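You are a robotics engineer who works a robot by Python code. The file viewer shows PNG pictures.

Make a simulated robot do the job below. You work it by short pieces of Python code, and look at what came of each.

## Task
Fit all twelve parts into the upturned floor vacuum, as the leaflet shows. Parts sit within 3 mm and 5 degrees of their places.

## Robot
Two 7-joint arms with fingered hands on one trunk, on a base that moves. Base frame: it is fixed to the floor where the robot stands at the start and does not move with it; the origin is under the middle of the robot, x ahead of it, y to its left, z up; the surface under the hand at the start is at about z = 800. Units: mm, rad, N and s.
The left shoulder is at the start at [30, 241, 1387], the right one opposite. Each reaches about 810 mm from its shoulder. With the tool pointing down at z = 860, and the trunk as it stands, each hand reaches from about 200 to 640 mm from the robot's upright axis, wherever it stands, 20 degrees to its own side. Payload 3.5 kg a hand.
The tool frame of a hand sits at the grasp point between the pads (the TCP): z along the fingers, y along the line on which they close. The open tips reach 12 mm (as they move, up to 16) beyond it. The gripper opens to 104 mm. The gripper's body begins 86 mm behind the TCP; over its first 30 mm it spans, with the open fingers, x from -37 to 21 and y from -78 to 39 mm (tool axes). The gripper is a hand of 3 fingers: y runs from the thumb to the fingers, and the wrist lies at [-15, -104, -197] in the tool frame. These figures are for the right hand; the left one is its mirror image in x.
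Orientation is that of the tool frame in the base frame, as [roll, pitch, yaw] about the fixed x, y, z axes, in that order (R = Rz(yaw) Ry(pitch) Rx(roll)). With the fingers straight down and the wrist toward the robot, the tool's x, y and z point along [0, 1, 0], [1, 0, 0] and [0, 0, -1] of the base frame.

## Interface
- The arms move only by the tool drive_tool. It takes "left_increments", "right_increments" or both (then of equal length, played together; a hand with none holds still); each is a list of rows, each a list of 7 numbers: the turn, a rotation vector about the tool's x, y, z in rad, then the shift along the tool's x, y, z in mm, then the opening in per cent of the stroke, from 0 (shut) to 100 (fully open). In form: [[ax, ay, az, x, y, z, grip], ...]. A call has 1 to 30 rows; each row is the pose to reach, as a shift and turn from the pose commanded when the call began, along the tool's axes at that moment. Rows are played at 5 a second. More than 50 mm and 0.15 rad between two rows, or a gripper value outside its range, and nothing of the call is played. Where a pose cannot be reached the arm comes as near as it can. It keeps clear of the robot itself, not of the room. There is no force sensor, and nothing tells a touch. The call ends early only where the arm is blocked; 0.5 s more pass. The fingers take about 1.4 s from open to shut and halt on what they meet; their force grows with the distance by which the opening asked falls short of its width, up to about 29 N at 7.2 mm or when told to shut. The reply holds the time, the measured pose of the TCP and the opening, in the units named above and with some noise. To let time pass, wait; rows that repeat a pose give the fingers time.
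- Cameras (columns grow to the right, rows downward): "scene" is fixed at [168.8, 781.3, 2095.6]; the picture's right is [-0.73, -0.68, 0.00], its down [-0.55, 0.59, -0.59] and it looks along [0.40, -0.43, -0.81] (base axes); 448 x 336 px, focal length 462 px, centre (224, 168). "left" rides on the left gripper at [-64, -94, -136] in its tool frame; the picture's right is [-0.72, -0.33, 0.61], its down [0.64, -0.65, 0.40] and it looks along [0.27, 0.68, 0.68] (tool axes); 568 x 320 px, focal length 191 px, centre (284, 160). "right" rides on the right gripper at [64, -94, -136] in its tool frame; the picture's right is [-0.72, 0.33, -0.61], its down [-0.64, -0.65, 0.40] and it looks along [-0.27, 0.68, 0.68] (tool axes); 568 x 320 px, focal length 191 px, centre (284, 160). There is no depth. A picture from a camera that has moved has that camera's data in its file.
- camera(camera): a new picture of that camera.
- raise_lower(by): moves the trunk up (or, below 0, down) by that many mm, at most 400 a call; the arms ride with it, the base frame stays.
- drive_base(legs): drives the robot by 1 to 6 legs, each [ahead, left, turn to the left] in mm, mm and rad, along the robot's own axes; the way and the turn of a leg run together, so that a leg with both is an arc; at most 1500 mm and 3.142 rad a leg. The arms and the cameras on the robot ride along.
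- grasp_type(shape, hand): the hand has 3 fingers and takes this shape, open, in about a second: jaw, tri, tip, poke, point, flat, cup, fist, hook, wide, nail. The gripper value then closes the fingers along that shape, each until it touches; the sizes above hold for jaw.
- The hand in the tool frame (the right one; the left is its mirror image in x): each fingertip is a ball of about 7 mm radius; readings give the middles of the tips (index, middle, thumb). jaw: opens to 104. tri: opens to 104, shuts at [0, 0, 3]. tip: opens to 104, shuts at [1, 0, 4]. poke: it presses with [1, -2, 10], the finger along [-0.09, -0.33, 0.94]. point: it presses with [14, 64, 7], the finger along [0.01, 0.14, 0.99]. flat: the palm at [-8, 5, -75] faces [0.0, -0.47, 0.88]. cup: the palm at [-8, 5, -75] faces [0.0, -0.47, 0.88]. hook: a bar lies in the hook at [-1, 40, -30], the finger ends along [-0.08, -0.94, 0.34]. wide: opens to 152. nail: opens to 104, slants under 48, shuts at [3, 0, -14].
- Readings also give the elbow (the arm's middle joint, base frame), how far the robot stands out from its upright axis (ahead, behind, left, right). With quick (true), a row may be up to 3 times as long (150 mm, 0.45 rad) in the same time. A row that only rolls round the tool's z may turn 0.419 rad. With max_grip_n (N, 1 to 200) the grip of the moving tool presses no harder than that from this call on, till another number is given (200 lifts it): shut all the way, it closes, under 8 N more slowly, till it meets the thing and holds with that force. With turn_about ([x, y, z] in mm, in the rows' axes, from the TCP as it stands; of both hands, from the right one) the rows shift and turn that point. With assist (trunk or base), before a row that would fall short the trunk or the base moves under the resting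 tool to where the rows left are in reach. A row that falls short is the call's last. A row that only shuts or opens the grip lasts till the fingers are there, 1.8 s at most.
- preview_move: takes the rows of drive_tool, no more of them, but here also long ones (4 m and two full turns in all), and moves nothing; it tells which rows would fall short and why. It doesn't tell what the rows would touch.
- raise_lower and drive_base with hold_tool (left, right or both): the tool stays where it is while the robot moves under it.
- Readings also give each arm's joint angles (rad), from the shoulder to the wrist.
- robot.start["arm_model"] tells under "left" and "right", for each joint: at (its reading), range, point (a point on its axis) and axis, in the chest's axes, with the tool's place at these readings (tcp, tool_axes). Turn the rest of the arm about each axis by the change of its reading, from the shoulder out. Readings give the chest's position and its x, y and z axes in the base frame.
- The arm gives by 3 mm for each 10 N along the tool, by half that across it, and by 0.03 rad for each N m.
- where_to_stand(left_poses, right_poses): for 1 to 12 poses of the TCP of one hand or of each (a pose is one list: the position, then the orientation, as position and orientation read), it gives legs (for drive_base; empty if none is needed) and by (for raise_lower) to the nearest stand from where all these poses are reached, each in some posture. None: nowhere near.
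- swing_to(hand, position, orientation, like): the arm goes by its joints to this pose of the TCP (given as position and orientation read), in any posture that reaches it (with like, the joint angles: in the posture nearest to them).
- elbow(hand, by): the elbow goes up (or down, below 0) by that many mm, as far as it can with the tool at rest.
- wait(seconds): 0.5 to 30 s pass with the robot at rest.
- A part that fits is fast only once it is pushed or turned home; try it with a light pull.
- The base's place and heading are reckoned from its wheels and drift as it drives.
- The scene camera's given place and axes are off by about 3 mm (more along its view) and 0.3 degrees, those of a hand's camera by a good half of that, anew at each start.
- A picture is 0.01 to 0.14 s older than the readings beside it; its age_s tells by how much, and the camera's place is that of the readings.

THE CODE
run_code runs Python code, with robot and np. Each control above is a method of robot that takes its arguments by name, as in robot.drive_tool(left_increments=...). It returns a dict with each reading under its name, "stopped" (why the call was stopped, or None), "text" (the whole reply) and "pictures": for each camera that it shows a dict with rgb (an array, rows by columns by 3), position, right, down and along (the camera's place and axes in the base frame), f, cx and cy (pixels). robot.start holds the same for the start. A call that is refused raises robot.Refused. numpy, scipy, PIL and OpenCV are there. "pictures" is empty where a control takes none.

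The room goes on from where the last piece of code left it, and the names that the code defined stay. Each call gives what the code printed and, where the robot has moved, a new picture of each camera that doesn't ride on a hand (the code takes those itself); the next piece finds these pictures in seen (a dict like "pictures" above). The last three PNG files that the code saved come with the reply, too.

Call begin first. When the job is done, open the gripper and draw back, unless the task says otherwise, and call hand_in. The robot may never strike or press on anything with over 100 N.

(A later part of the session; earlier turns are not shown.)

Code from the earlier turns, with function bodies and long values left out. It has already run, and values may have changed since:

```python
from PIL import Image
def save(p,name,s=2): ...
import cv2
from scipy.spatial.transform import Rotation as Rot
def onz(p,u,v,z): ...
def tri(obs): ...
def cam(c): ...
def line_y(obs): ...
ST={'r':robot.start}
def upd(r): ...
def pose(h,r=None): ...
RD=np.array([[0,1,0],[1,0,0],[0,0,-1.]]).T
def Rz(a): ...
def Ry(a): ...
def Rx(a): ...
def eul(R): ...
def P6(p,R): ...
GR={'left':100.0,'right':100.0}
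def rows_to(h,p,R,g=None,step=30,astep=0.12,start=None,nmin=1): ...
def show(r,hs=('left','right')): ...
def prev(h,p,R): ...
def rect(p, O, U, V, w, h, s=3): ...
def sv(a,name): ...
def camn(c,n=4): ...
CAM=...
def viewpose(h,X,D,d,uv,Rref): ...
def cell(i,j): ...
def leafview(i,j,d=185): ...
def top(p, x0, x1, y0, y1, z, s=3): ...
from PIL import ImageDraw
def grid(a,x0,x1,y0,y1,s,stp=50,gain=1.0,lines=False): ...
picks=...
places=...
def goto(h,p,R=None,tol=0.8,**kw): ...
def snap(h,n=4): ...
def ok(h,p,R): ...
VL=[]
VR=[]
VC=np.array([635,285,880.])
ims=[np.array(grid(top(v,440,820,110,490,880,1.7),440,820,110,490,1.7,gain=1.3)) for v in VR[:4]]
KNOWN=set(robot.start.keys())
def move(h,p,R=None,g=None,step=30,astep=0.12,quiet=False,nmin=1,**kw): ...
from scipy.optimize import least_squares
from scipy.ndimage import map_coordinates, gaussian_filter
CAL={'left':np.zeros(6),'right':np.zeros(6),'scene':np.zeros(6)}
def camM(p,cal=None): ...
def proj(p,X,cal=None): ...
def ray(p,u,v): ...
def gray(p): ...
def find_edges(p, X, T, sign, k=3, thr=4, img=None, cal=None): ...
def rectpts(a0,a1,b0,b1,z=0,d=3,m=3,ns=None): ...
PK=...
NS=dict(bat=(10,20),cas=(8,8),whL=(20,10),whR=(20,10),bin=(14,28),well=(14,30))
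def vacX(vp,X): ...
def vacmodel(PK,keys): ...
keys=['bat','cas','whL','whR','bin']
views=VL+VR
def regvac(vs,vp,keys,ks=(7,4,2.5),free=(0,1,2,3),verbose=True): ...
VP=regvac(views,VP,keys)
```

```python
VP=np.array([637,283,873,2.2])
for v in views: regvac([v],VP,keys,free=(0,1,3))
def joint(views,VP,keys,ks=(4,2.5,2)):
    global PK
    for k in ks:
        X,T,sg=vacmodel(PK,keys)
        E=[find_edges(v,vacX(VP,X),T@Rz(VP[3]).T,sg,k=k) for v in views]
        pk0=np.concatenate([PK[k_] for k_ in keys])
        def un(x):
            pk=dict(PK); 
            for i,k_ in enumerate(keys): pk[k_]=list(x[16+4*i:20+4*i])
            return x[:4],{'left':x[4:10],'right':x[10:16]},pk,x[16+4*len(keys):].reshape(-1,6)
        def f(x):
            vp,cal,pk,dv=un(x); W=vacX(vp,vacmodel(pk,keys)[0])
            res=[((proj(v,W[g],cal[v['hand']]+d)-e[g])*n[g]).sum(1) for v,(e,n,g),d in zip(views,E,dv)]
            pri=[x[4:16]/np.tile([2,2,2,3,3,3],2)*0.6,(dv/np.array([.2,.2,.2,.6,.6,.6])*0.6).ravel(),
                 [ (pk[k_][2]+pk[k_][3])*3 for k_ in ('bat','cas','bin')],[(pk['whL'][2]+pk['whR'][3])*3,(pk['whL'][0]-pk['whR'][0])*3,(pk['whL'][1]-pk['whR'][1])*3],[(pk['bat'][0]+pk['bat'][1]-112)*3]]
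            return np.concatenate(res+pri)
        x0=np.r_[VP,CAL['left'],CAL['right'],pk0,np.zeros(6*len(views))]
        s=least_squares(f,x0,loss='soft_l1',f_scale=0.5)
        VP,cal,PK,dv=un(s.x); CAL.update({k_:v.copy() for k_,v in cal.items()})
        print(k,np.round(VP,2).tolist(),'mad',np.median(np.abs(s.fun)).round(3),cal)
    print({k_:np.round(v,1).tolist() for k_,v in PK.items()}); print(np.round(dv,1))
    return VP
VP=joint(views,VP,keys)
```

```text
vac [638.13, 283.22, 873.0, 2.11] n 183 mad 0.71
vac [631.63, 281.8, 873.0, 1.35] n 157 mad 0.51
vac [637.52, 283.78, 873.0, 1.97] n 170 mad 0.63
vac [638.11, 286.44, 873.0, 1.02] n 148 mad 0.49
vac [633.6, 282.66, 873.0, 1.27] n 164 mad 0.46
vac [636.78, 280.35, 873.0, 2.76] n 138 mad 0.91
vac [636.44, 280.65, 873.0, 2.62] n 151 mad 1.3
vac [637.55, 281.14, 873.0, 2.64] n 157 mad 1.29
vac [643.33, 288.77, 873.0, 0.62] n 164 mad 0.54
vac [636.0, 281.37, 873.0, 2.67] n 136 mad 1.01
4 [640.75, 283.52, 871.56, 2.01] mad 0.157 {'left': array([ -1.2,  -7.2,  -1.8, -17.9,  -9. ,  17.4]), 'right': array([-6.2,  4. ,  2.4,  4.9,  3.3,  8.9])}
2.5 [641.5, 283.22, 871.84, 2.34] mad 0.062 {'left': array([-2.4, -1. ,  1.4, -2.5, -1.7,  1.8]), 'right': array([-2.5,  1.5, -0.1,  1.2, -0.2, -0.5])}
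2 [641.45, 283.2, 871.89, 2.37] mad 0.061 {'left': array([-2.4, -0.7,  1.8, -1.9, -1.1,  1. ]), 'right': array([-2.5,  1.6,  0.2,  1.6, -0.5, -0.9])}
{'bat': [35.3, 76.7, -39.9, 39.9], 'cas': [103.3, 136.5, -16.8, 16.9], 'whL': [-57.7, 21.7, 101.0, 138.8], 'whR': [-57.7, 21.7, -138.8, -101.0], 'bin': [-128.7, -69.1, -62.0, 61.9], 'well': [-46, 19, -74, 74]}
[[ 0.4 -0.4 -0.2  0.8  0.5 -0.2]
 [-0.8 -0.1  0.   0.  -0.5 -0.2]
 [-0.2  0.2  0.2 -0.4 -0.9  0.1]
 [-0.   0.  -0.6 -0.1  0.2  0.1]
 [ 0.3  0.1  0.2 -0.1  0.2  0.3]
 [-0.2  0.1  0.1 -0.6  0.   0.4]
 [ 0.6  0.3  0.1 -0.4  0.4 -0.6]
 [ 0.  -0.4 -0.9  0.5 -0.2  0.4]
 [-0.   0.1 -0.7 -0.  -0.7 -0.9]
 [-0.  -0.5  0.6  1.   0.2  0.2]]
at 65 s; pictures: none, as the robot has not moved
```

```python
def ftop(p,fr,a0,a1,b0,b1,z=0,s=4):
    R=Rz(fr[3]); return rect(p,vacX(fr,[a1,b1,z]),R@[0,-1,0],R@[-1,0,0],b1-b0,a1-a0,s)
def gam(a,g=0.6): return 255*(np.clip(a,0,255)/255)**g
PK['well']=[-51,15,-76,76]
sel=[VL[2],VL[3],VR[0],VR[1],VR[2],VR[3],VR[4]]
med=np.median([ftop(v,VP,-160,160,-160,160,0,4) for v in sel],0)
grid(med,-160,160,-160,160,4,stp=20,gain=1.4).save('a.png')
def crop(p,X,w=60,h=None,s=8,g=0.6,pts=None,segs=None):
    h=h or w; u,v=proj(p,X); u0,v0=int(u-w/2),int(v-h/2)
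    im=Image.fromarray(gam(np.asarray(p['rgb'],float),g).astype(np.uint8)).crop((u0,v0,u0+w,v0+h)).resize((w*s,h*s),Image.BICUBIC)
    d=ImageDraw.Draw(im)
    if pts is not None:
        for q in (proj(p,np.asarray(pts,float).reshape(-1,3))-[u0,v0])*s: d.ellipse([q[0]-1.5,q[1]-1.5,q[0]+1.5,q[1]+1.5],fill=(255,0,255))
    if segs is not None:
        for A,B in segs:
            q=(proj(p,np.array([A,B],float))-[u0,v0])*s; d.line(q.ravel().tolist(),fill=(0,255,0))
    for uu in range((u0//10+1)*10,u0+w,10): d.line([(uu-u0)*s,0,(uu-u0)*s,5],fill=(255,255,0)); (uu%20==0 or s>=6) and d.text(((uu-u0)*s+2,4),str(uu),fill=(255,255,0))
    for vv in range((v0//10+1)*10,v0+h,10): d.line([0,(vv-v0)*s,5,(vv-v0)*s],fill=(255,255,0)); (vv%20==0 or s>=6) and d.text((6,(vv-v0)*s),str(vv),fill=(255,255,0))
    return np.array(im)
def mont(ims,nc,name):
    h=max(i.shape[0] for i in ims);w=max(i.shape[1] for i in ims);nr=-(-len(ims)//nc)
    M=np.zeros((nr*h,nc*w,3),np.uint8)
    for k,i in enumerate(ims):
        i=np.clip(np.asarray(i),0,255); M[k//nc*h:k//nc*h+i.shape[0],k%nc*w:k%nc*w+i.shape[1]]=i
    Image.fromarray(M).save(name)
# walls seen from the side: rectify on the vertical wall planes
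def wall(p,fr,A,B,z0=5,z1=-65,s=5):
    A=vacX(fr,[A[0],A[1],z0]);B=vacX(fr,[B[0],B[1],z0]);L_=np.linalg.norm(B-A)
    a=gam(rect(p,A,(B-A)/L_,(0,0,-1),L_,z0-z1,s),0.5); im=Image.fromarray(a.astype(np.uint8));d=ImageDraw.Draw(im)
    for z in range(int(np.floor(z0/10)*10),int(z1),-10): d.line([0,(z0-z)*s,10,(z0-z)*s],fill=(255,255,0)); d.text((12,(z0-z)*s-5),str(z),fill=(255,255,0))
    return np.array(im)
mont([wall(VL[2],VP,(20,-76),(-60,-76)),wall(VR[2],VP,(-60,76),(20,76)),wall(VL[2],VP,(95,-39.9),(15,-39.9)),
      wall(VR[2],VP,(15,39.9),(95,39.9)),wall(VL[0],VP,(-60,-62),(-140,-62)),wall(VR[0],VP,(-140,62),(-60,62)),
      wall(VL[1],VP,(21.7,160),(21.7,80)),wall(VR[1],VP,(21.7,-80),(21.7,-160)),wall(VL[0],VP,(136.5,40),(136.5,-40))],3,'b.png')
```

```text
at 65 s; pictures: a.png, b.png
```

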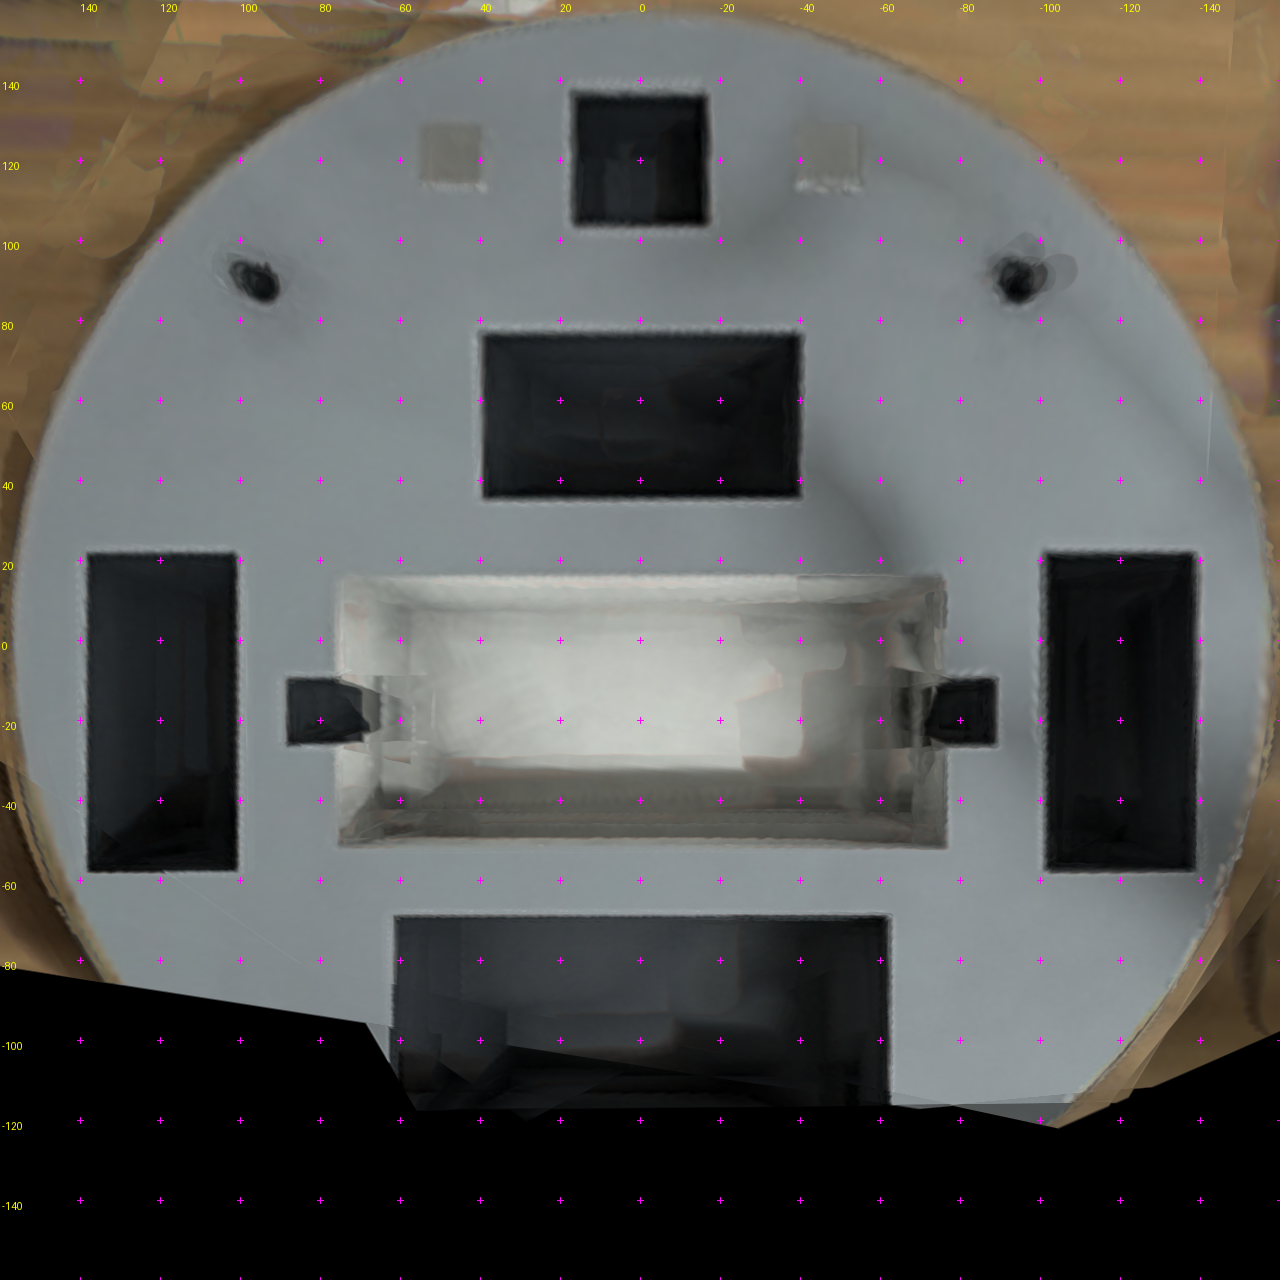

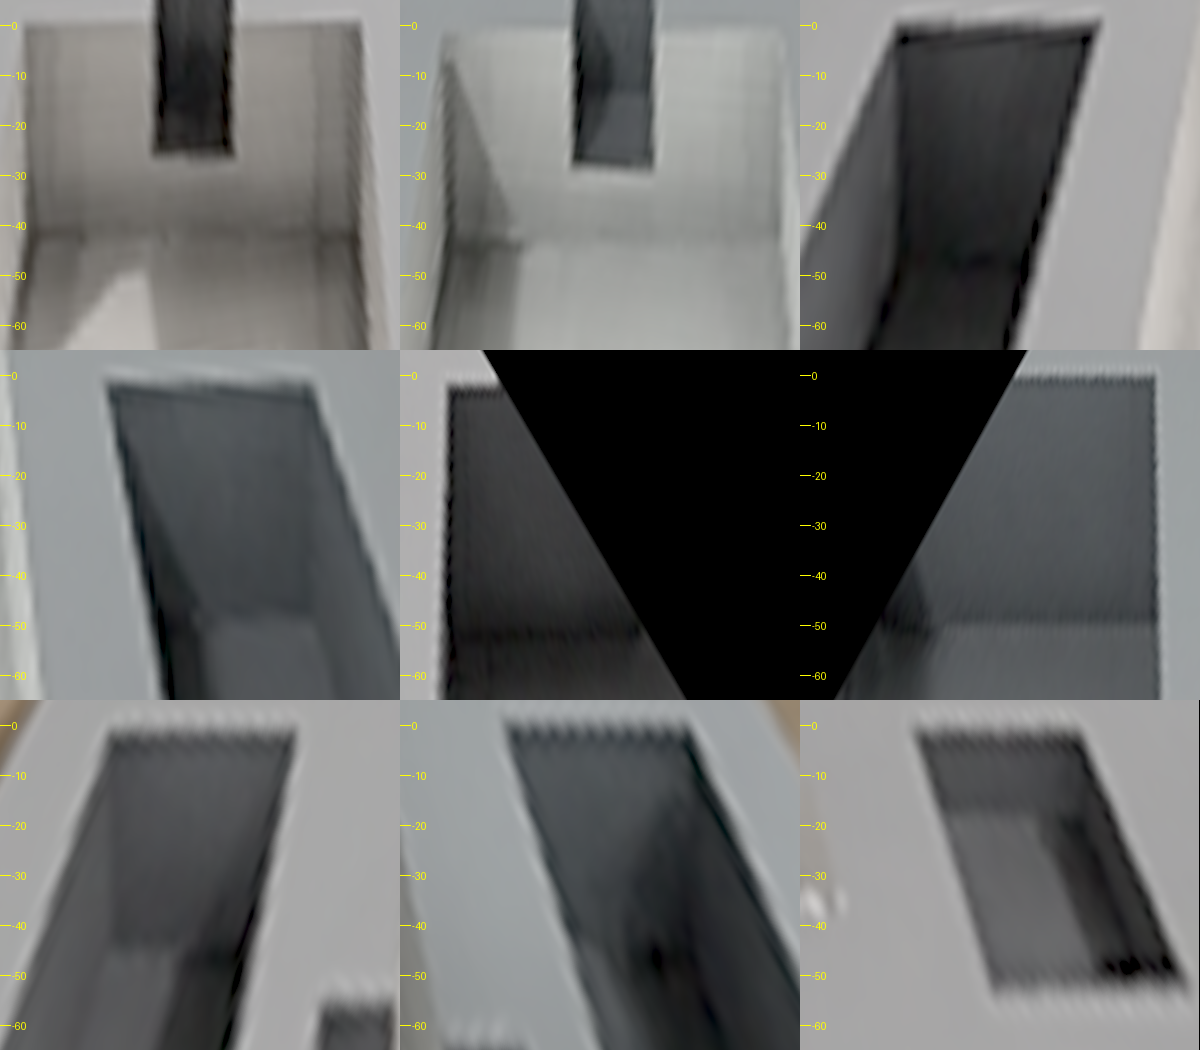

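```python
PK['well']=[-51.5,15.9,-76,76]
AM=robot.start['arm_model']
def fk(h,q):
    m=AM[h];R=np.eye(3);t=np.zeros(3);pts=[]
    for i in range(7):
        c=np.array(m['point'][i]);pts.append(R@c+t)
        Ri=Rot.from_rotvec(np.array(m['axis'][i])*(q[i]-m['at'][i])).as_matrix()
        t=R@(c-Ri@c)+t;R=R@Ri
    return R@np.array(m['tcp'])+t,R@np.array(m['tool_axes']).T,np.array(pts)
def chest(r=None):
    r=r or ST['r']; return np.array(r['chest position']),np.array(r['chest axes']).T
r=upd(robot.wait(seconds=0.5))
for h in ('left','right'):
    p,R,pts=fk(h,r[h+'_joint angles']);c,C=chest()
    print(C@p+c,r[h+'_position'],C@pts[3]+c,r[h+'_elbow']); 
    c2=np.array(r['chest axes']); print(c2@p+c, c2@pts[3]+c)
print(r['chest axes'])
```

```text
[ 555.   512.8 1015.9] [554.9, 512.6, 1015.8] [ 459.5  724.5 1319.9] [457.9, 726.4, 1319.6]
[ 587.3  514.3 1125.3] [ 406.3  725.6 1388. ]
[ 717.   242.7 1045.1] [716.8, 242.0, 1046.5] [ 507.6    8.6 1189.5] [510.4, 9.5, 1192.2]
[ 734.8  244.9 1200.8] [ 493.3    9.9 1278. ]
[[0.989, -0.0021, -0.1477], [0.0021, 1.0, 0.0], [0.1477, -0.0003, 0.989]]
at 66 s; pictures: scene
```

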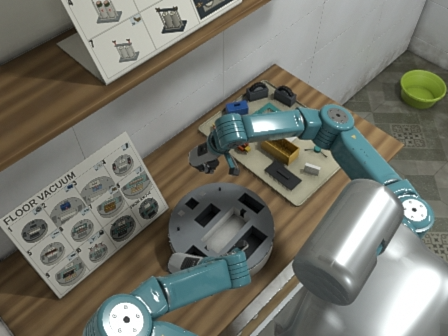

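```python
move('right',(720,50,1050),Rz(10)@Ry(-10)@RD)
Rl=Rz(0)@Ry(-25)@RD
r=upd(robot.swing_to(hand='left',position=[640,600,1050],orientation=eul(Rl),like=[0.8,0.6,-0.3,2.0,0.3,-1.6,0.3])); show(r)
CH=[]
for i in range(2):
    r=upd(robot.raise_lower(by=-70,hold_tool='both')); show(r); print([l for l in r['text'].split('\n') if l.split(':')[0] not in KNOWN])
```

```text
!! ["right joints allow a turn about the tool's z of: [2.793, -2.269]"] None
right at [ 721.6   49.9 1050.8] err [ 1.6 -0.1  0.8] ang [-0.1 -0.1  0.1] open 0.0 q [1.49, 1.14, -1.12, 1.91, 1.11, -1.13, 0.61]
left [ 640.9  600.4 1050.4] [155.   -0.1  90.2] open 0.1 elb [355.9, 843.4, 1066.7] q [0.86, 1.02, -0.57, 2.5, 0.49, -1.53, 1.02]
right [ 721.5   50.  1051.1] [170.1   0.2 100.2] open 0.0 elb [370.8, -150.5, 1159.8] q [1.53, 1.15, -1.17, 1.91, 1.12, -1.12, 0.61]
t 70.6 stopped None base [152.5, 355.9, -0.003] chest [204.7, 354.2, 1180.6] pitch 8.5 out [612.0, 240.0, 561.0, 576.0] trav [-275.0, 479.0]
left [ 641.3  599.4 1049.6] [155.   -0.1  90.2] open 0.1 elb [363.5, 841.1, 1055.6] q [0.91, 1.01, -0.55, 2.51, 0.53, -1.57, 1.01]
right [ 722.1   49.2 1049.9] [170.1   0.2 100.2] open 0.0 elb [376.4, -150.6, 1150.4] q [1.56, 1.15, -1.15, 1.92, 1.14, -1.15, 0.61]
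t 71.6 stopped None base [152.4, 355.9, -0.003] chest [207.8, 354.3, 1170.1] pitch 9.1 out [611.0, 240.0, 560.0, 577.0] trav [-262.0, 492.0]
['left hand out of reach, approached as far as the arm can: row 1']
left [ 642.5  601.4 1051.5] [155.   -0.1  90.2] open 0.1 elb [372.0, 840.4, 1055.0] q [0.93, 1.01, -0.54, 2.51, 0.56, -1.58, 1.01]
right [ 722.6   49.1 1050.2] [170.1   0.2 100.1] open 0.0 elb [376.8, -151.3, 1146.0] q [1.56, 1.15, -1.13, 1.92, 1.15, -1.17, 0.6]
t 72.5 stopped None base [152.5, 355.9, -0.003] chest [209.4, 354.6, 1162.6] pitch 9.4 out [612.0, 240.0, 559.0, 577.0] trav [-256.0, 498.0]
['left hand out of reach, approached as far as the arm can: row 1']
at 72 s; pictures: scene
```

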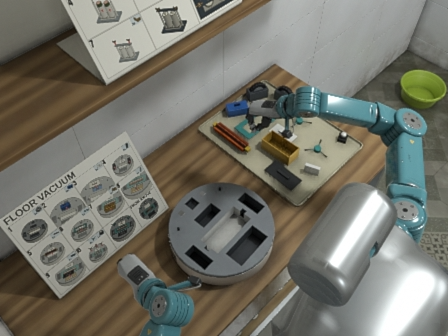

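```python
def extra(r): return [l for l in r['text'].split('\n') if l.split(':')[0] not in KNOWN]
move('left',(750,660,1040),Rz(10)@Ry(-25)@RD)
move('right',(740,20,1010),Rz(0)@Ry(-10)@RD)
r=upd(robot.drive_base(legs=[[5,-300,0],[0,0,0.45]])); show(r); print(extra(r))
for i in range(2):
    r=upd(robot.raise_lower(by=-60,hold_tool='both')); show(r); print(extra(r))
```

```text
!! ["left joints allow a turn about the tool's z of: [3.665, -0.873]"] None
left at [ 748.7  660.2 1040. ] err [-1.3  0.2  0. ] ang [-0.3  0.4 -0.1] open 0.1 q [1.0, 0.9, -0.59, 2.08, 0.44, -1.44, 0.88]
!! ["right joints allow a turn about the tool's z of: [2.793, -2.269]"] None
right at [ 740.8   20.4 1009.9] err [ 0.8  0.4 -0.1] ang [ 0.1  0.3 -0.2] open 0.0 q [1.48, 1.14, -1.16, 1.87, 0.98, -1.15, 0.77]
left [ 559.4  578.4 1039.5] [155.3   0.2 125.9] open 0.1 elb [171.9, 571.1, 1044.8] q [1.0, 0.9, -0.59, 2.08, 0.44, -1.44, 0.88]
right [ 832.3   -1.3 1010.2] [170.3   0.  116. ] open 0.0 elb [579.3, -313.2, 1133.3] q [1.48, 1.14, -1.17, 1.87, 0.98, -1.15, 0.77]
t 78.1 stopped None base [155.9, 44.2, 0.454] chest [208.5, 66.7, 1164.5] pitch 9.4 out [629.0, 240.0, 543.0, 575.0] trav [-258.0, 496.0]
[]
left [ 559.   578.5 1039.7] [155.3   0.2 125.9] open 0.1 elb [202.6, 583.6, 1007.4] q [1.18, 0.89, -0.52, 2.13, 0.55, -1.6, 0.84]
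right [ 831.9   -1.1 1010.9] [170.3   0.  116. ] open 0.0 elb [596.9, -309.1, 1092.6] q [1.63, 1.16, -1.08, 1.92, 1.09, -1.3, 0.73]
t 79.8 stopped None base [155.8, 44.2, 0.454] chest [228.5, 75.5, 1105.7] pitch 12.8 out [628.0, 240.0, 544.0, 579.0] trav [-198.0, 556.0]
[]
left [ 558.9  578.5 1039.9] [155.3   0.2 125.9] open 0.1 elb [244.0, 597.9, 975.7] q [1.43, 0.86, -0.47, 2.14, 0.67, -1.78, 0.79]
right [ 831.8   -1.  1011.1] [170.3   0.  116. ] open 0.0 elb [619.8, -297.1, 1049.7] q [1.83, 1.15, -0.99, 1.93, 1.2, -1.47, 0.7]
t 81.4 stopped None base [155.8, 44.2, 0.454] chest [250.3, 89.2, 1044.1] pitch 17.0 out [628.0, 240.0, 538.0, 579.0] trav [-138.0, 616.0]
[]
at 81 s; pictures: scene
```

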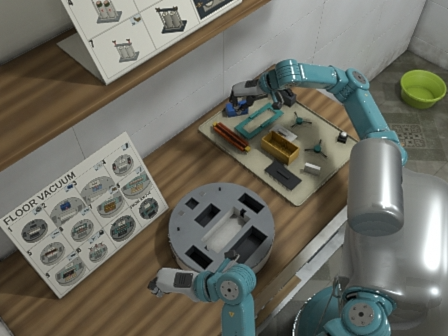

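```python
def extra(r): return [l for l in r['text'].split('\n') if l.split(':')[0] not in KNOWN and 'joints allow a turn' not in l]
def move(h,p,R=None,g=None,step=30,astep=0.12,quiet=False,nmin=1,**kw):
    if R is None: R=pose(h)[1]
    p=np.asarray(p,float)
    if g is not None: GR[h]=float(g)
    for it in range(4):
        rows=rows_to(h,p,R,step=step,astep=astep,nmin=nmin)
        more=len(rows)>30
        r=upd(robot.drive_tool(**{h+'_increments':rows[:30]},**kw))
        ex=extra(r); r['ex']=ex
        if ex or r['stopped']: print('!!',ex,r['stopped'])
        if not more or ex or r['stopped']: break
    pp,RR=pose(h)
    if not quiet: print(h,'at',pp,'err',pp-p,'ang',np.round(np.degrees(Rot.from_matrix(RR@R.T).as_rotvec()),1),'open',r[h+'_opening'],'elb',r[h+'_elbow'],'q',np.round(r[h+'_joint angles'],2).tolist())
    return r
for k,(p,a) in list(picks.items())+list(places.items()):
    print(k,a,prev('right',p,Rz(a)@RD).split('right fingertips')[0].replace('\n',' | ')[:330])
```

```text
bat -31 every row is in reach | 
whA -26 every row is in reach | 
whB 88 right hand would fall short: row 9 (row 9: the arm is stretched; short by 5.0 mm and 0.017 rad; the last pose is in reach with the trunk moved by -50.0 mm; with assist the robot looks for a place from which the rows are in reach) | 
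roll 88 every row is in reach | 
frame -4 every row is in reach | 
cover 90 every row is in reach | 
bin 90 every row is in reach | 
lid 90 every row is in reach | 
filt 110 every row is in reach | 
br1 0 every row is in reach | 
br2 0 right hand would fall short: row 6, 7, 8, 9 (row 6: joint 4 at its end (1 is at the shoulder); short by 20.0 mm and 0.035 rad; the last pose is in reach with the trunk moved by 100.0 mm; with assist the robot looks for a place from which the rows are in reach) | 
cas 20 every row is in reach | 
bat 0 every row is in reach | 
whL 90 every row is in reach | 
whR 90 every row is in reach | 
bin 0 every row is in reach | 
cas 0 every row is in reach |
at 81 s; pictures: scene
```

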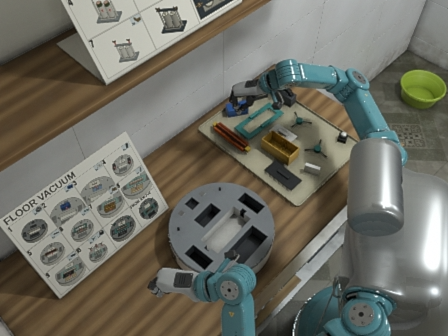

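```python
def look(h,X,D,d,uv,Rr,zmin=900,xmax=965,n=4):
    p,R=viewpose(h,X,D,d,uv,Rr)
    print('view',p,np.degrees(eul(R)).round(0),end=' ')
    if p[2]<zmin or p[0]>xmax: print('unsafe'); return None
    if not ok(h,p,R): return None
    move(h,p,R,quiet=True); print('elb',ST['r'][h+'_elbow'])
    return snap(h,n)
TV=[]
for X,D,d,uv,Rr in [((950,-170,820),(0.55,0.1,-1),250,(150,130),Rz(-20)@RD),((930,-250,820),(0.5,-0.35,-1),240,(150,130),Rz(-40)@RD),((930,-100,820),(0.35,0.5,-1),240,(150,130),Rz(20)@RD),((900,-30,820),(0.6,0.0,-1),230,(150,130),Rz(-20)@RD)]:
    v=look('right',X,D,d,uv,Rr)
    if v: TV.append(v)
def big(p,s=2,g=0.75,box=None):
    a=gam(np.asarray(p['rgb'],float),g).astype(np.uint8)
    if box: a=a[box[1]:box[3],box[0]:box[2]]
    return np.array(Image.fromarray(a).resize((int(a.shape[1]*s),int(a.shape[0]*s)),Image.BICUBIC))
mont([big(v,2,box=(0,0,330,320)) for v in TV],2,'a.png')
```

```text
view [ 890.4 -286.7  901.2] [-178.    2.   70.] elb [549.2, -368.9, 1039.9]
view [ 833.2 -313.8  910.7] [176.  11.  43.] elb [544.1, -368.4, 1038.0]
view [ 965.5 -226.8  885.8] [-179.   -1.  111.] unsafe
view [ 842.3 -137.5  889.9] [178.   5.  67.] unsafe
at 86 s; pictures: scene, a.png
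```

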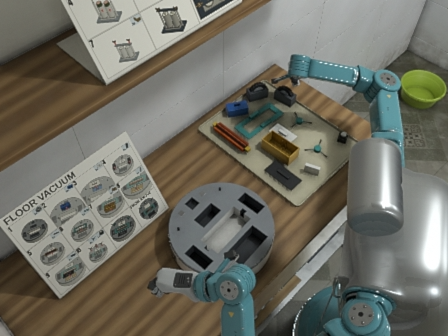

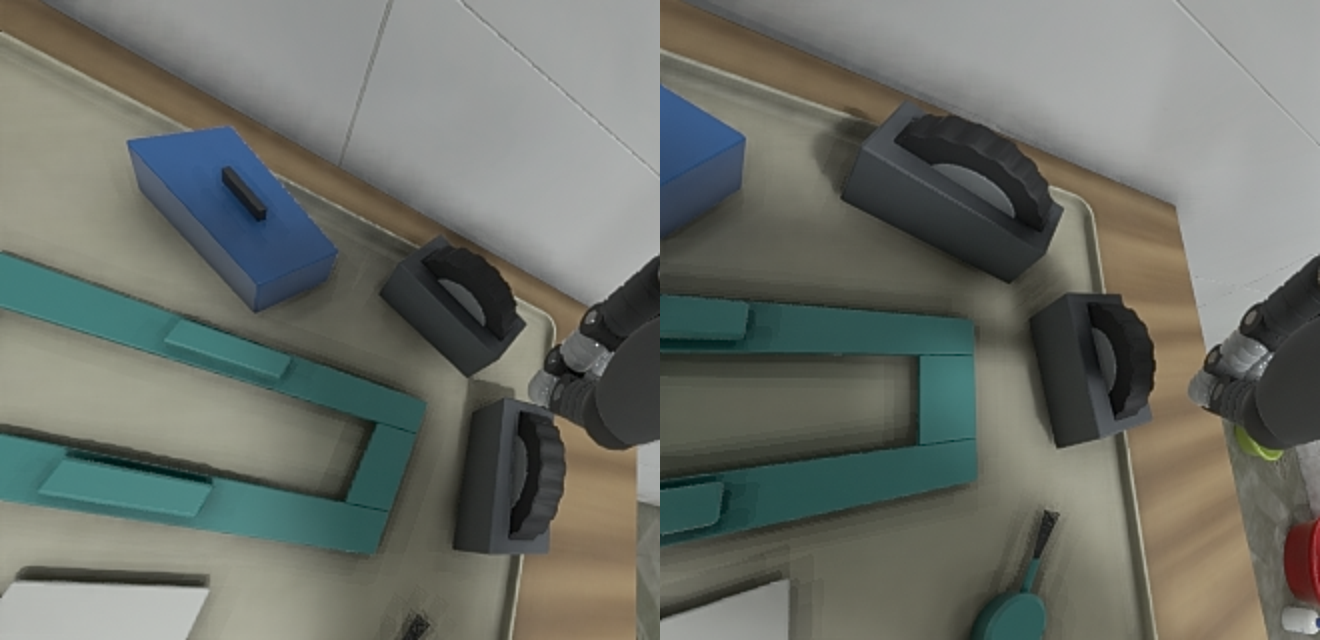

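```python
move('right',pose('right')[0]+[0,0,20],quiet=True)
n0=len(TV)
for X,D,d,uv,Rr in [((920,-110,820),(0.3,0.45,-1),265,(150,130),Rz(15)@RD),((900,-30,820),(0.6,0.0,-1),255,(150,130),Rz(-20)@RD),((890,-30,820),(0.1,0.7,-1),265,(150,140),Rz(30)@RD),((900,-130,820),(0.45,-0.5,-1),260,(150,140),Rz(-45)@RD),((880,-250,820),(0.15,-0.15,-1),260,(140,170),Rz(0)@RD),((760,-150,820),(0.4,0.1,-1),250,(150,140),Rz(0)@RD)]:
    v=look('right',X,D,d,uv,Rr,zmin=903)
    if v: TV.append(v)
mont([big(v,2,box=(0,0,330,320)) for v in TV[n0:n0+4]],2,'a.png')
if len(TV)>n0+4: mont([big(v,2,box=(0,0,330,320)) for v in TV[n0+4:]],2,'b.png')
```

```text
view [ 945.7 -247.7  907.5] [-175.   -2.  107.] elb [603.8, -317.4, 1031.3]
view [ 829.4 -137.5  911.4] [178.   5.  67.] elb [596.5, -326.4, 1026.4]
view [ 962.8 -157.3  888.3] [-179.  -11.  126.] unsafe
view [ 796.2 -166.7  933.3] [171.  13.  35.] elb [605.7, -287.4, 1134.3]
view [ 905.8 -325.1  953.9] [-170.   19.   87.] elb [577.7, -336.2, 1092.9]
view [ 748.4 -261.6  920.5] [-176.    9.   87.] elb [470.4, -407.9, 993.4]
at 99 s; pictures: scene, a.png, b.png
```

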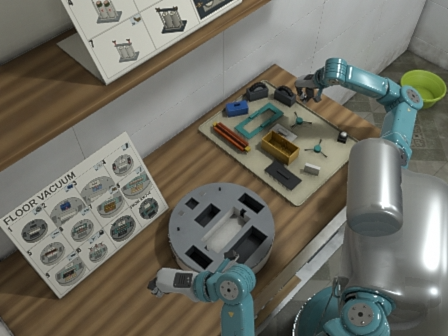

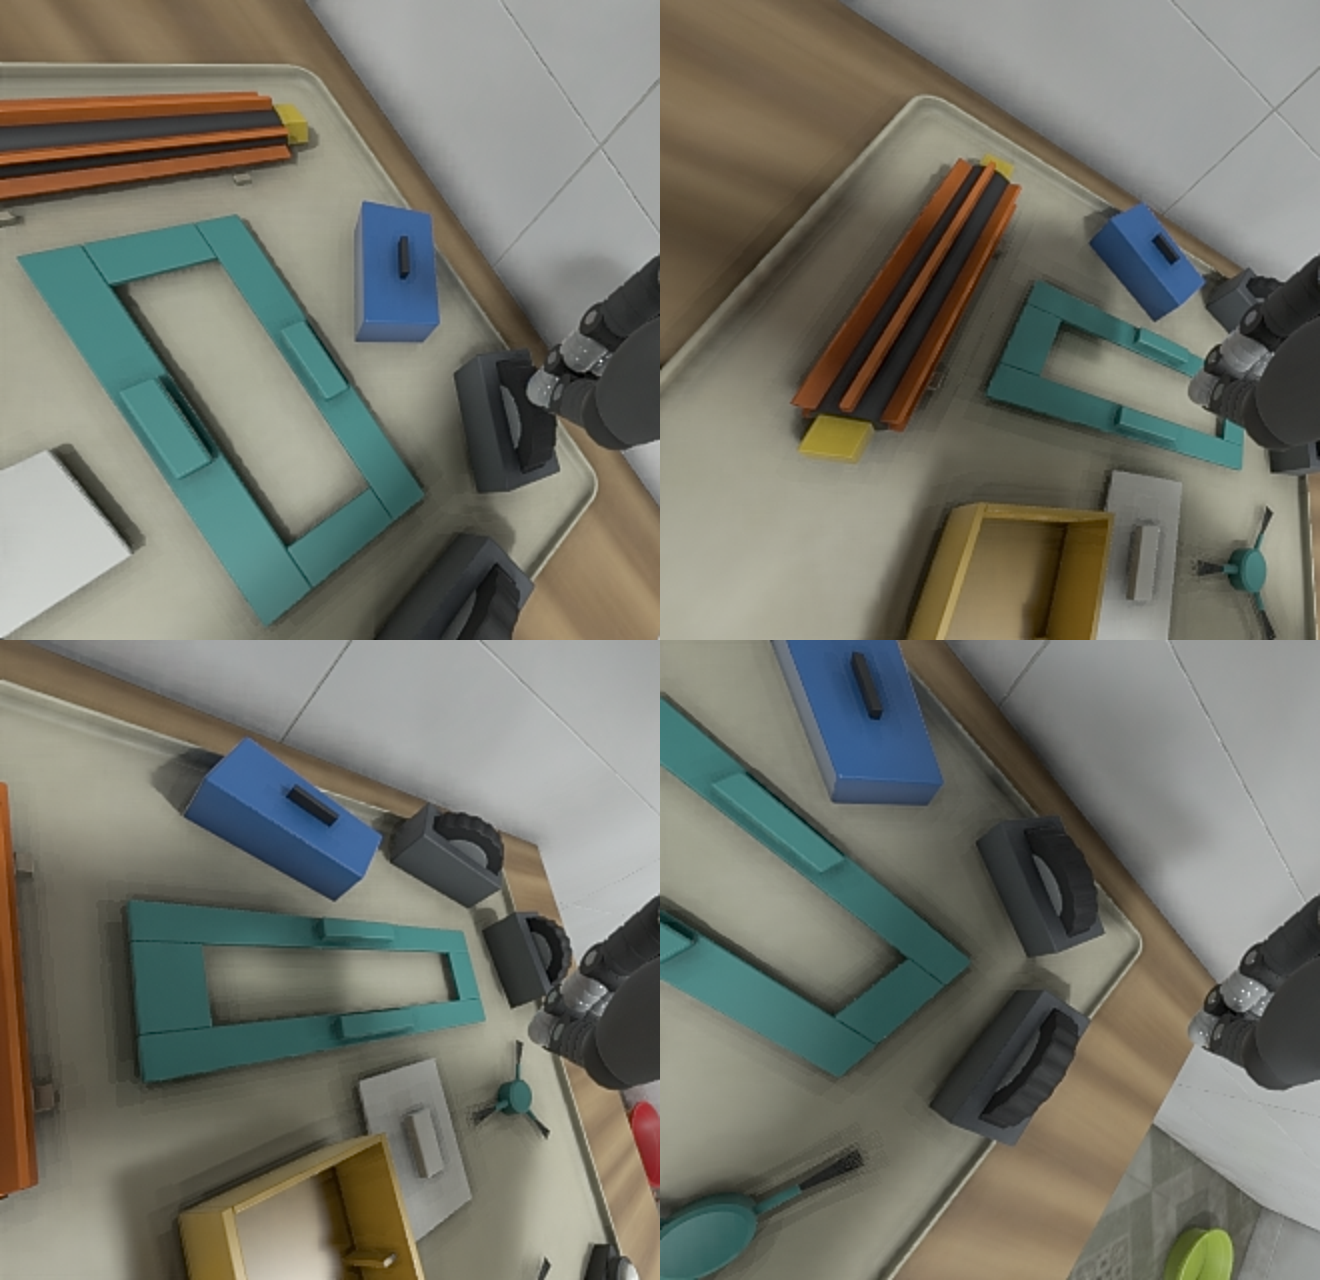

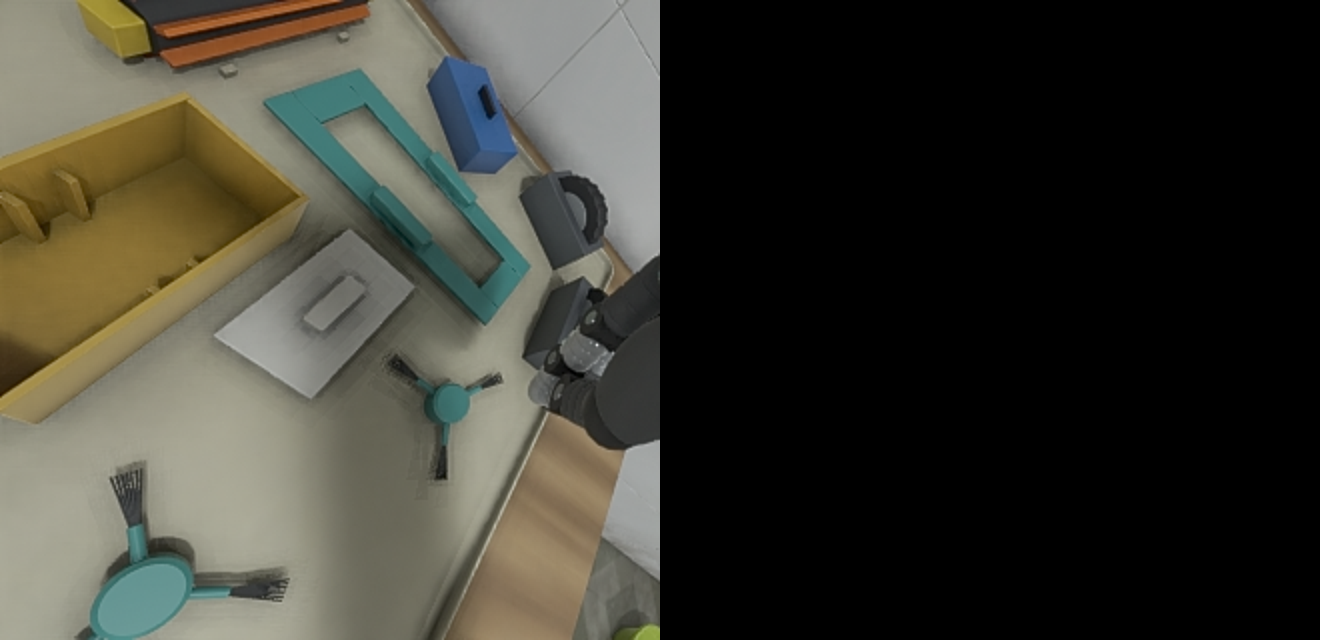

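```python
def T2(*obs,vs=None,s=2):
    vs=vs or TV
    X,e=tri([(vs[i],u/s,v/s) for i,u,v in obs]); print(X,np.abs(np.array(e)).max().round(1)); return X
print('bat');
T2((0,128,141),(2,364,202),(4,202,147));T2((0,231,127),(2,431,214),(4,247,98));T2((0,337,254),(2,438,318),(4,380,195));T2((0,256,286),(2,360,321),(4,358,233));T2((0,255,311),(2,355,340),(4,335,260))
print('tab');T2((0,222,171),(2,400,237),(4,289,150));T2((0,265,209),(2,408,272),(4,338,176))
print('whA');T2((0,380,291),(1,181,198),(2,454,377));T2((0,471,374),(1,352,281),(2,479,492));T2((0,400,261),(1,203,146),(2,476,356));T2((0,502,347),(1,378,243),(2,512,480));T2((0,525,322),(1,403,210),(2,559,470));T2((0,440,236),(1,248,100))
print('whB');T2((0,453,549),(1,399,447),(5,270,465));T2((0,474,411),(1,370,320),(5,358,353));T2((0,505,398),(1,408,295),(5,389,351));T2((0,492,553),(1,438,437),(5,304,487));T2((0,549,552),(1,491,425),(5,355,504))
print('frame');T2((0,426,402),(1,314,320),(2,424,496),(4,464,291));T2((0,376,555),(1,316,481),(2,270,625),(4,484,380));T2((2,238,215),(4,130,261),(6,360,70));T2((2,18,257),(4,142,442),(6,264,103))
print('cover');T2((4,360,438),(6,350,229),(3,453,471));T2((4,436,419),(6,415,286),(3,522,480))
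print('bin');T2((4,180,574),(6,189,95),(3,317,503));T2((4,386,495),(6,309,198),(3,454,513))
```

```text
bat
[965.3 -95.2 835.2] 3.7
[ 998.  -117.3  838.8] 0.7
[ 955.7 -180.6  839.9] 1.7
[ 923.2 -159.4  837.9] 2.0
[ 923.1 -160.5  806.6] 1.0
tab
[ 965.9 -127.8  846. ] 1.3
[ 955.1 -149.3  848.7] 0.6
whA
[ 961.  -211.2  803.8] 2.1
[ 924.3 -277.4  814.3] 1.4
[ 957.7 -210.1  850.3] 1.6
[ 930.9 -276.7  850.2] 2.4
[ 958.4 -295.   845.2] 1.5
[ 993.3 -226.5  844.3] 0.2
whB
[ 828.2 -297.   801.4] 0.9
[ 907.6 -294.3  794.8] 1.8
[ 909.4 -296.5  834. ] 1.1
[ 827.6 -316.4  811.6] 1.4
[ 830.  -337.6  835.8] 2.4
frame
[ 899.6 -255.7  814.5] 1.3
[ 823.2 -252.9  809.3] 1.9
[911.4 -70.  812.3] 0.5
[834.6 -64.9 811.5] 0.8
cover
[ 809.  -144.1  810.8] 1.3
[ 807.5 -194.5  813.1] 1.1
bin
[784.8 -65.8 844.5] 8.7
[ 781.8 -126.8  852.7] 1.1
at 99 s; pictures: none, as the robot has not moved
```

```python
def boxedges(la,lb,z0,z1,ca=0,cb=0,which='all'):
    # returns list of (A,B,n1,n2) in part frame
    a=la/2;b=lb/2;E=[];ex,ey,ez=np.eye(3);c=np.array([ca,cb,0.])
    for z,nz in ((z1,ez),(z0,-ez)):
        if which=='top' and nz[2]<0: continue
        if which=='nobot' and nz[2]<0: continue
        for s_ in (1,-1):
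            E.append((c+[s_*a,-b,z],c+[s_*a,b,z],s_*ex,nz)); E.append((c+[-a,s_*b,z],c+[a,s_*b,z],s_*ey,nz))
    if which!='top':
        for s_ in (1,-1):
            for t in (1,-1): E.append((c+[s_*a,t*b,z0],c+[s_*a,t*b,z1],s_*ex,t*ey))
    return E
def esample(E,ns):
    X=[];T=[];N1=[];N2=[]
    for (A,B,n1,n2),n in zip(E,ns):
        t=np.linspace(0.1,0.9,n)[:,None]; X.append(A+(B-A)*t); T.append(np.tile((B-A)/np.linalg.norm(B-A),(n,1)));N1.append(np.tile(n1,(n,1)));N2.append(np.tile(n2,(n,1)))
    return np.vstack(X),np.vstack(T),np.vstack(N1),np.vstack(N2)
HM=np.zeros((320,568),np.uint8)
cv2.fillPoly(HM,[np.array([[568,135],[490,152],[400,122],[345,110],[325,120],[285,150],[260,190],[262,208],[300,232],[368,205],[410,275],[440,300],[445,320],[568,320]])],1)
def masked(v,uv):
    m=v.get('mask')
    if m is None:
        if v.get('hand','scene')=='scene': return np.zeros(len(uv),bool)
        m=HM if v['hand']=='right' else HM[:,::-1]
    u=np.clip(uv[:,0].astype(int),0,567);w=np.clip(uv[:,1].astype(int),0,319); return m[w,u]>0
def rgbf(v):
    if 'c' not in v: v['c']=gam(np.asarray(v['rgb'],np.float32),0.7)
    return v['c']
def fitmodel(vs,model,x0,free=None,ks=(5,3,2),thr=2.0,prior=None,verbose=True,dens=2.5,vis=None):
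    # model(x,v)-> (E, R, t)
    x=np.array(x0,float); free=list(range(len(x))) if free is None else list(free)
    ns=[max(3,int(np.linalg.norm(e[1]-e[0])/dens)) for e in model(x,vs[0])[0]]
    def world(x,v):
        E,R,t=model(x,v); X,T,N1,N2=esample(E,ns); return X@R.T+t,T@R.T,N1@R.T,N2@R.T
    for k in ks:
        M=[]
        for v in vs:
            X,T,N1,N2=world(x,v); d=camM(v)[0]-X; d/=np.linalg.norm(d,axis=1)[:,None]
            d1=(d*N1).sum(1);d2=(d*N2).sum(1)
            e,n,g=find_edges(v,X,T,0,k=k,thr=thr,img=rgbf(v))
            g&=((d1>0.08)|(d2>0.08))&~masked(v,e)&~((np.abs(d1)<0.08)|(np.abs(d2)<0.08))
            if vis: g&=vis(v,X)
            M.append((e,n,g))
        def f(y):
            q=x.copy();q[free]=y
            res=[((proj(v,world(q,v)[0][g])-e[g])*n[g]).sum(1) for v,(e,n,g) in zip(vs,M)]
            res.append((y-np.array(x0,float)[free])*0.02)
            if prior is not None: res.append(np.atleast_1d(prior(q)))
            return np.concatenate(res)
        s=least_squares(f,x[free],loss='cauchy',f_scale=0.5 if k<4 else 1.0); x[free]=s.x
    if verbose:
        J=s.jac; sd=np.sqrt(np.diag(np.linalg.pinv(J.T@J)))*0.5
        print(np.round(x,2).tolist(),'n',len(s.fun),'mad',np.median(np.abs(s.fun)).round(2),'sd',np.round(sd,2).tolist())
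    return x
def mbox(x,v=None,which='all'): return boxedges(x[3],x[4],x[5],x[6],which=which),Rz(x[2]),np.array([x[0],x[1],0])
def mtop(x,v=None): return mbox(x,v,'top')
def overlay(v,mods,w=110,s=4,X=None,h=None):
    P=[]
    for model,x in mods:
        E,R,t=model(x,v); Q,T,N1,N2=esample(E,[max(3,int(np.linalg.norm(e[1]-e[0])/5)) for e in E]); Q=Q@R.T+t
        d=camM(v)[0]-Q; P.append(Q[((d*(N1@R.T)).sum(1)>0)|((d*(N2@R.T)).sum(1)>0)])
    P=np.vstack(P)
    return crop(v,P.mean(0) if X is None else X,w,h,s=s,pts=P)
PT={}
PT['bat']=fitmodel([TV[i] for i in (0,2,3,4,5,6)],mbox,[960.5,-138.2,-33.5,39,77,805,838])
PT['tab']=fitmodel([TV[i] for i in (0,2,4,5)],mbox,[960.5,-138.2,-33.5,5,24,838,847],free=[0,1,3,4,6],ks=(2,1.5))
PT['whA']=fitmodel([TV[i] for i in (0,1,2,4,5,6)],mbox,[959,-251.5,-26,35,76,805,848])
PT['whB']=fitmodel([TV[i] for i in (0,1,4,5)],mbox,[867,-312,88,35,76,805,848])
mont([overlay(TV[i],[(mbox,PT['bat']),(mbox,PT['tab'])]) for i in (0,2,4)]+[overlay(TV[i],[(mbox,PT['whA'])]) for i in (0,1,5)]+[overlay(TV[i],[(mbox,PT['whB'])]) for i in (0,1,5)],3,'a.png')
```

```text
[960.66, -139.03, -32.88, 40.58, 78.12, 804.21, 838.4] n 934 mad 0.33 sd [0.08, 0.05, 0.09, 0.1, 0.11, 0.15, 0.12]
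[959.87, -138.69, -33.5, 5.99, 23.51, 838.0, 848.47] n 146 mad 0.39 sd [0.19, 0.15, 0.17, 0.34, 0.33]
[958.69, -253.15, -25.99, 35.29, 77.47, 804.32, 847.88] n 738 mad 0.42 sd [0.15, 0.1, 0.21, 0.26, 0.13, 0.24, 0.21]
[842.21, -310.59, 93.72, 37.45, 125.25, 805.6, 854.82] n 326 mad 0.47 sd [0.11, 0.23, 0.17, 0.29, 0.28, 0.38, 0.33]
at 99 s; pictures: a.png
```

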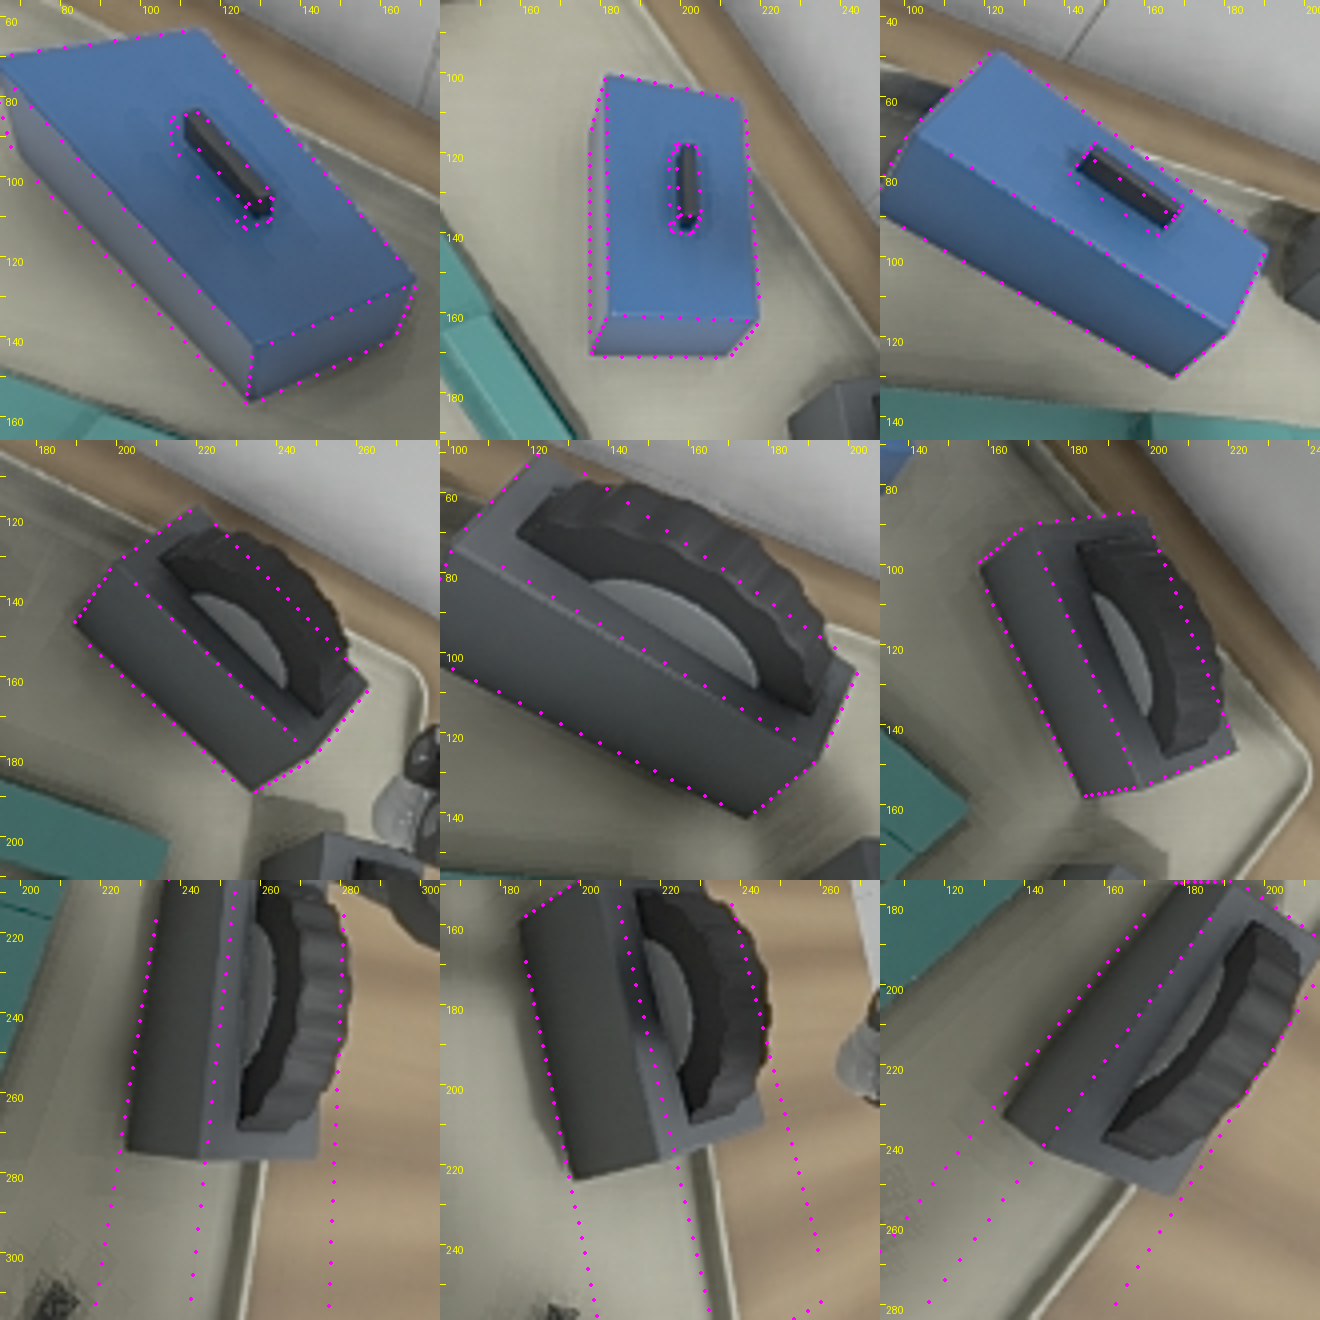

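```python
PT['whB']=fitmodel([TV[i] for i in (0,1,4,5)],mbox,[867,-312,92,35.3,77.5,804.3,847.9],free=[0,1,2])
n0=len(TV)
for X,D,d,uv,Rr in [((700,-100,820),(0.3,0.3,-1),260,(150,140),Rz(40)@RD),((640,-200,820),(0.0,0.3,-1),250,(150,150),Rz(70)@RD),((600,-290,820),(-0.1,0.2,-1),240,(150,150),Rz(70)@RD),((620,-60,820),(-0.1,0.6,-1),270,(150,150),Rz(70)@RD),((680,-40,820),(0.3,0.1,-1),260,(150,150),Rz(30)@RD),((750,-120,820),(0.15,-0.3,-1),260,(150,150),Rz(10)@RD)]:
    v=look('right',X,D,d,uv,Rr,zmin=900)
    if v: TV.append(v)
print(n0,len(TV))
mont([big(v,2,box=(0,0,330,320)) for v in TV[n0:n0+4]],2,'a.png')
if len(TV)>n0+4: mont([big(v,2,box=(0,0,330,320)) for v in TV[n0+4:]],2,'b.png')
```

```text
[866.73, -308.6, 94.07, 35.3, 77.5, 804.3, 847.9] n 392 mad 0.36 sd [0.09, 0.07, 0.22]
view [ 752.7 -194.4  935.2] [-178.   12.  125.] elb [483.1, -401.7, 1006.2]
view [ 743.  -231.3  921. ] [-172.    7.  159.] elb [477.9, -402.3, 996.2]
view [ 711.8 -305.9  903.7] [-165.    4.  162.] elb [458.5, -408.2, 992.3]
view [ 733.3 -121.8  918.7] [176.  -2. 160.] elb [500.3, -395.4, 1018.5]
view [ 720.5 -121.4  945.4] [-174.   16.  116.] elb [543.8, -371.5, 1053.1]
view [ 775.8 -175.1  962.4] [-163.   30.   96.] elb [596.0, -318.0, 1093.5]
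7 13
at 112 s; pictures: scene, a.png, b.png
```

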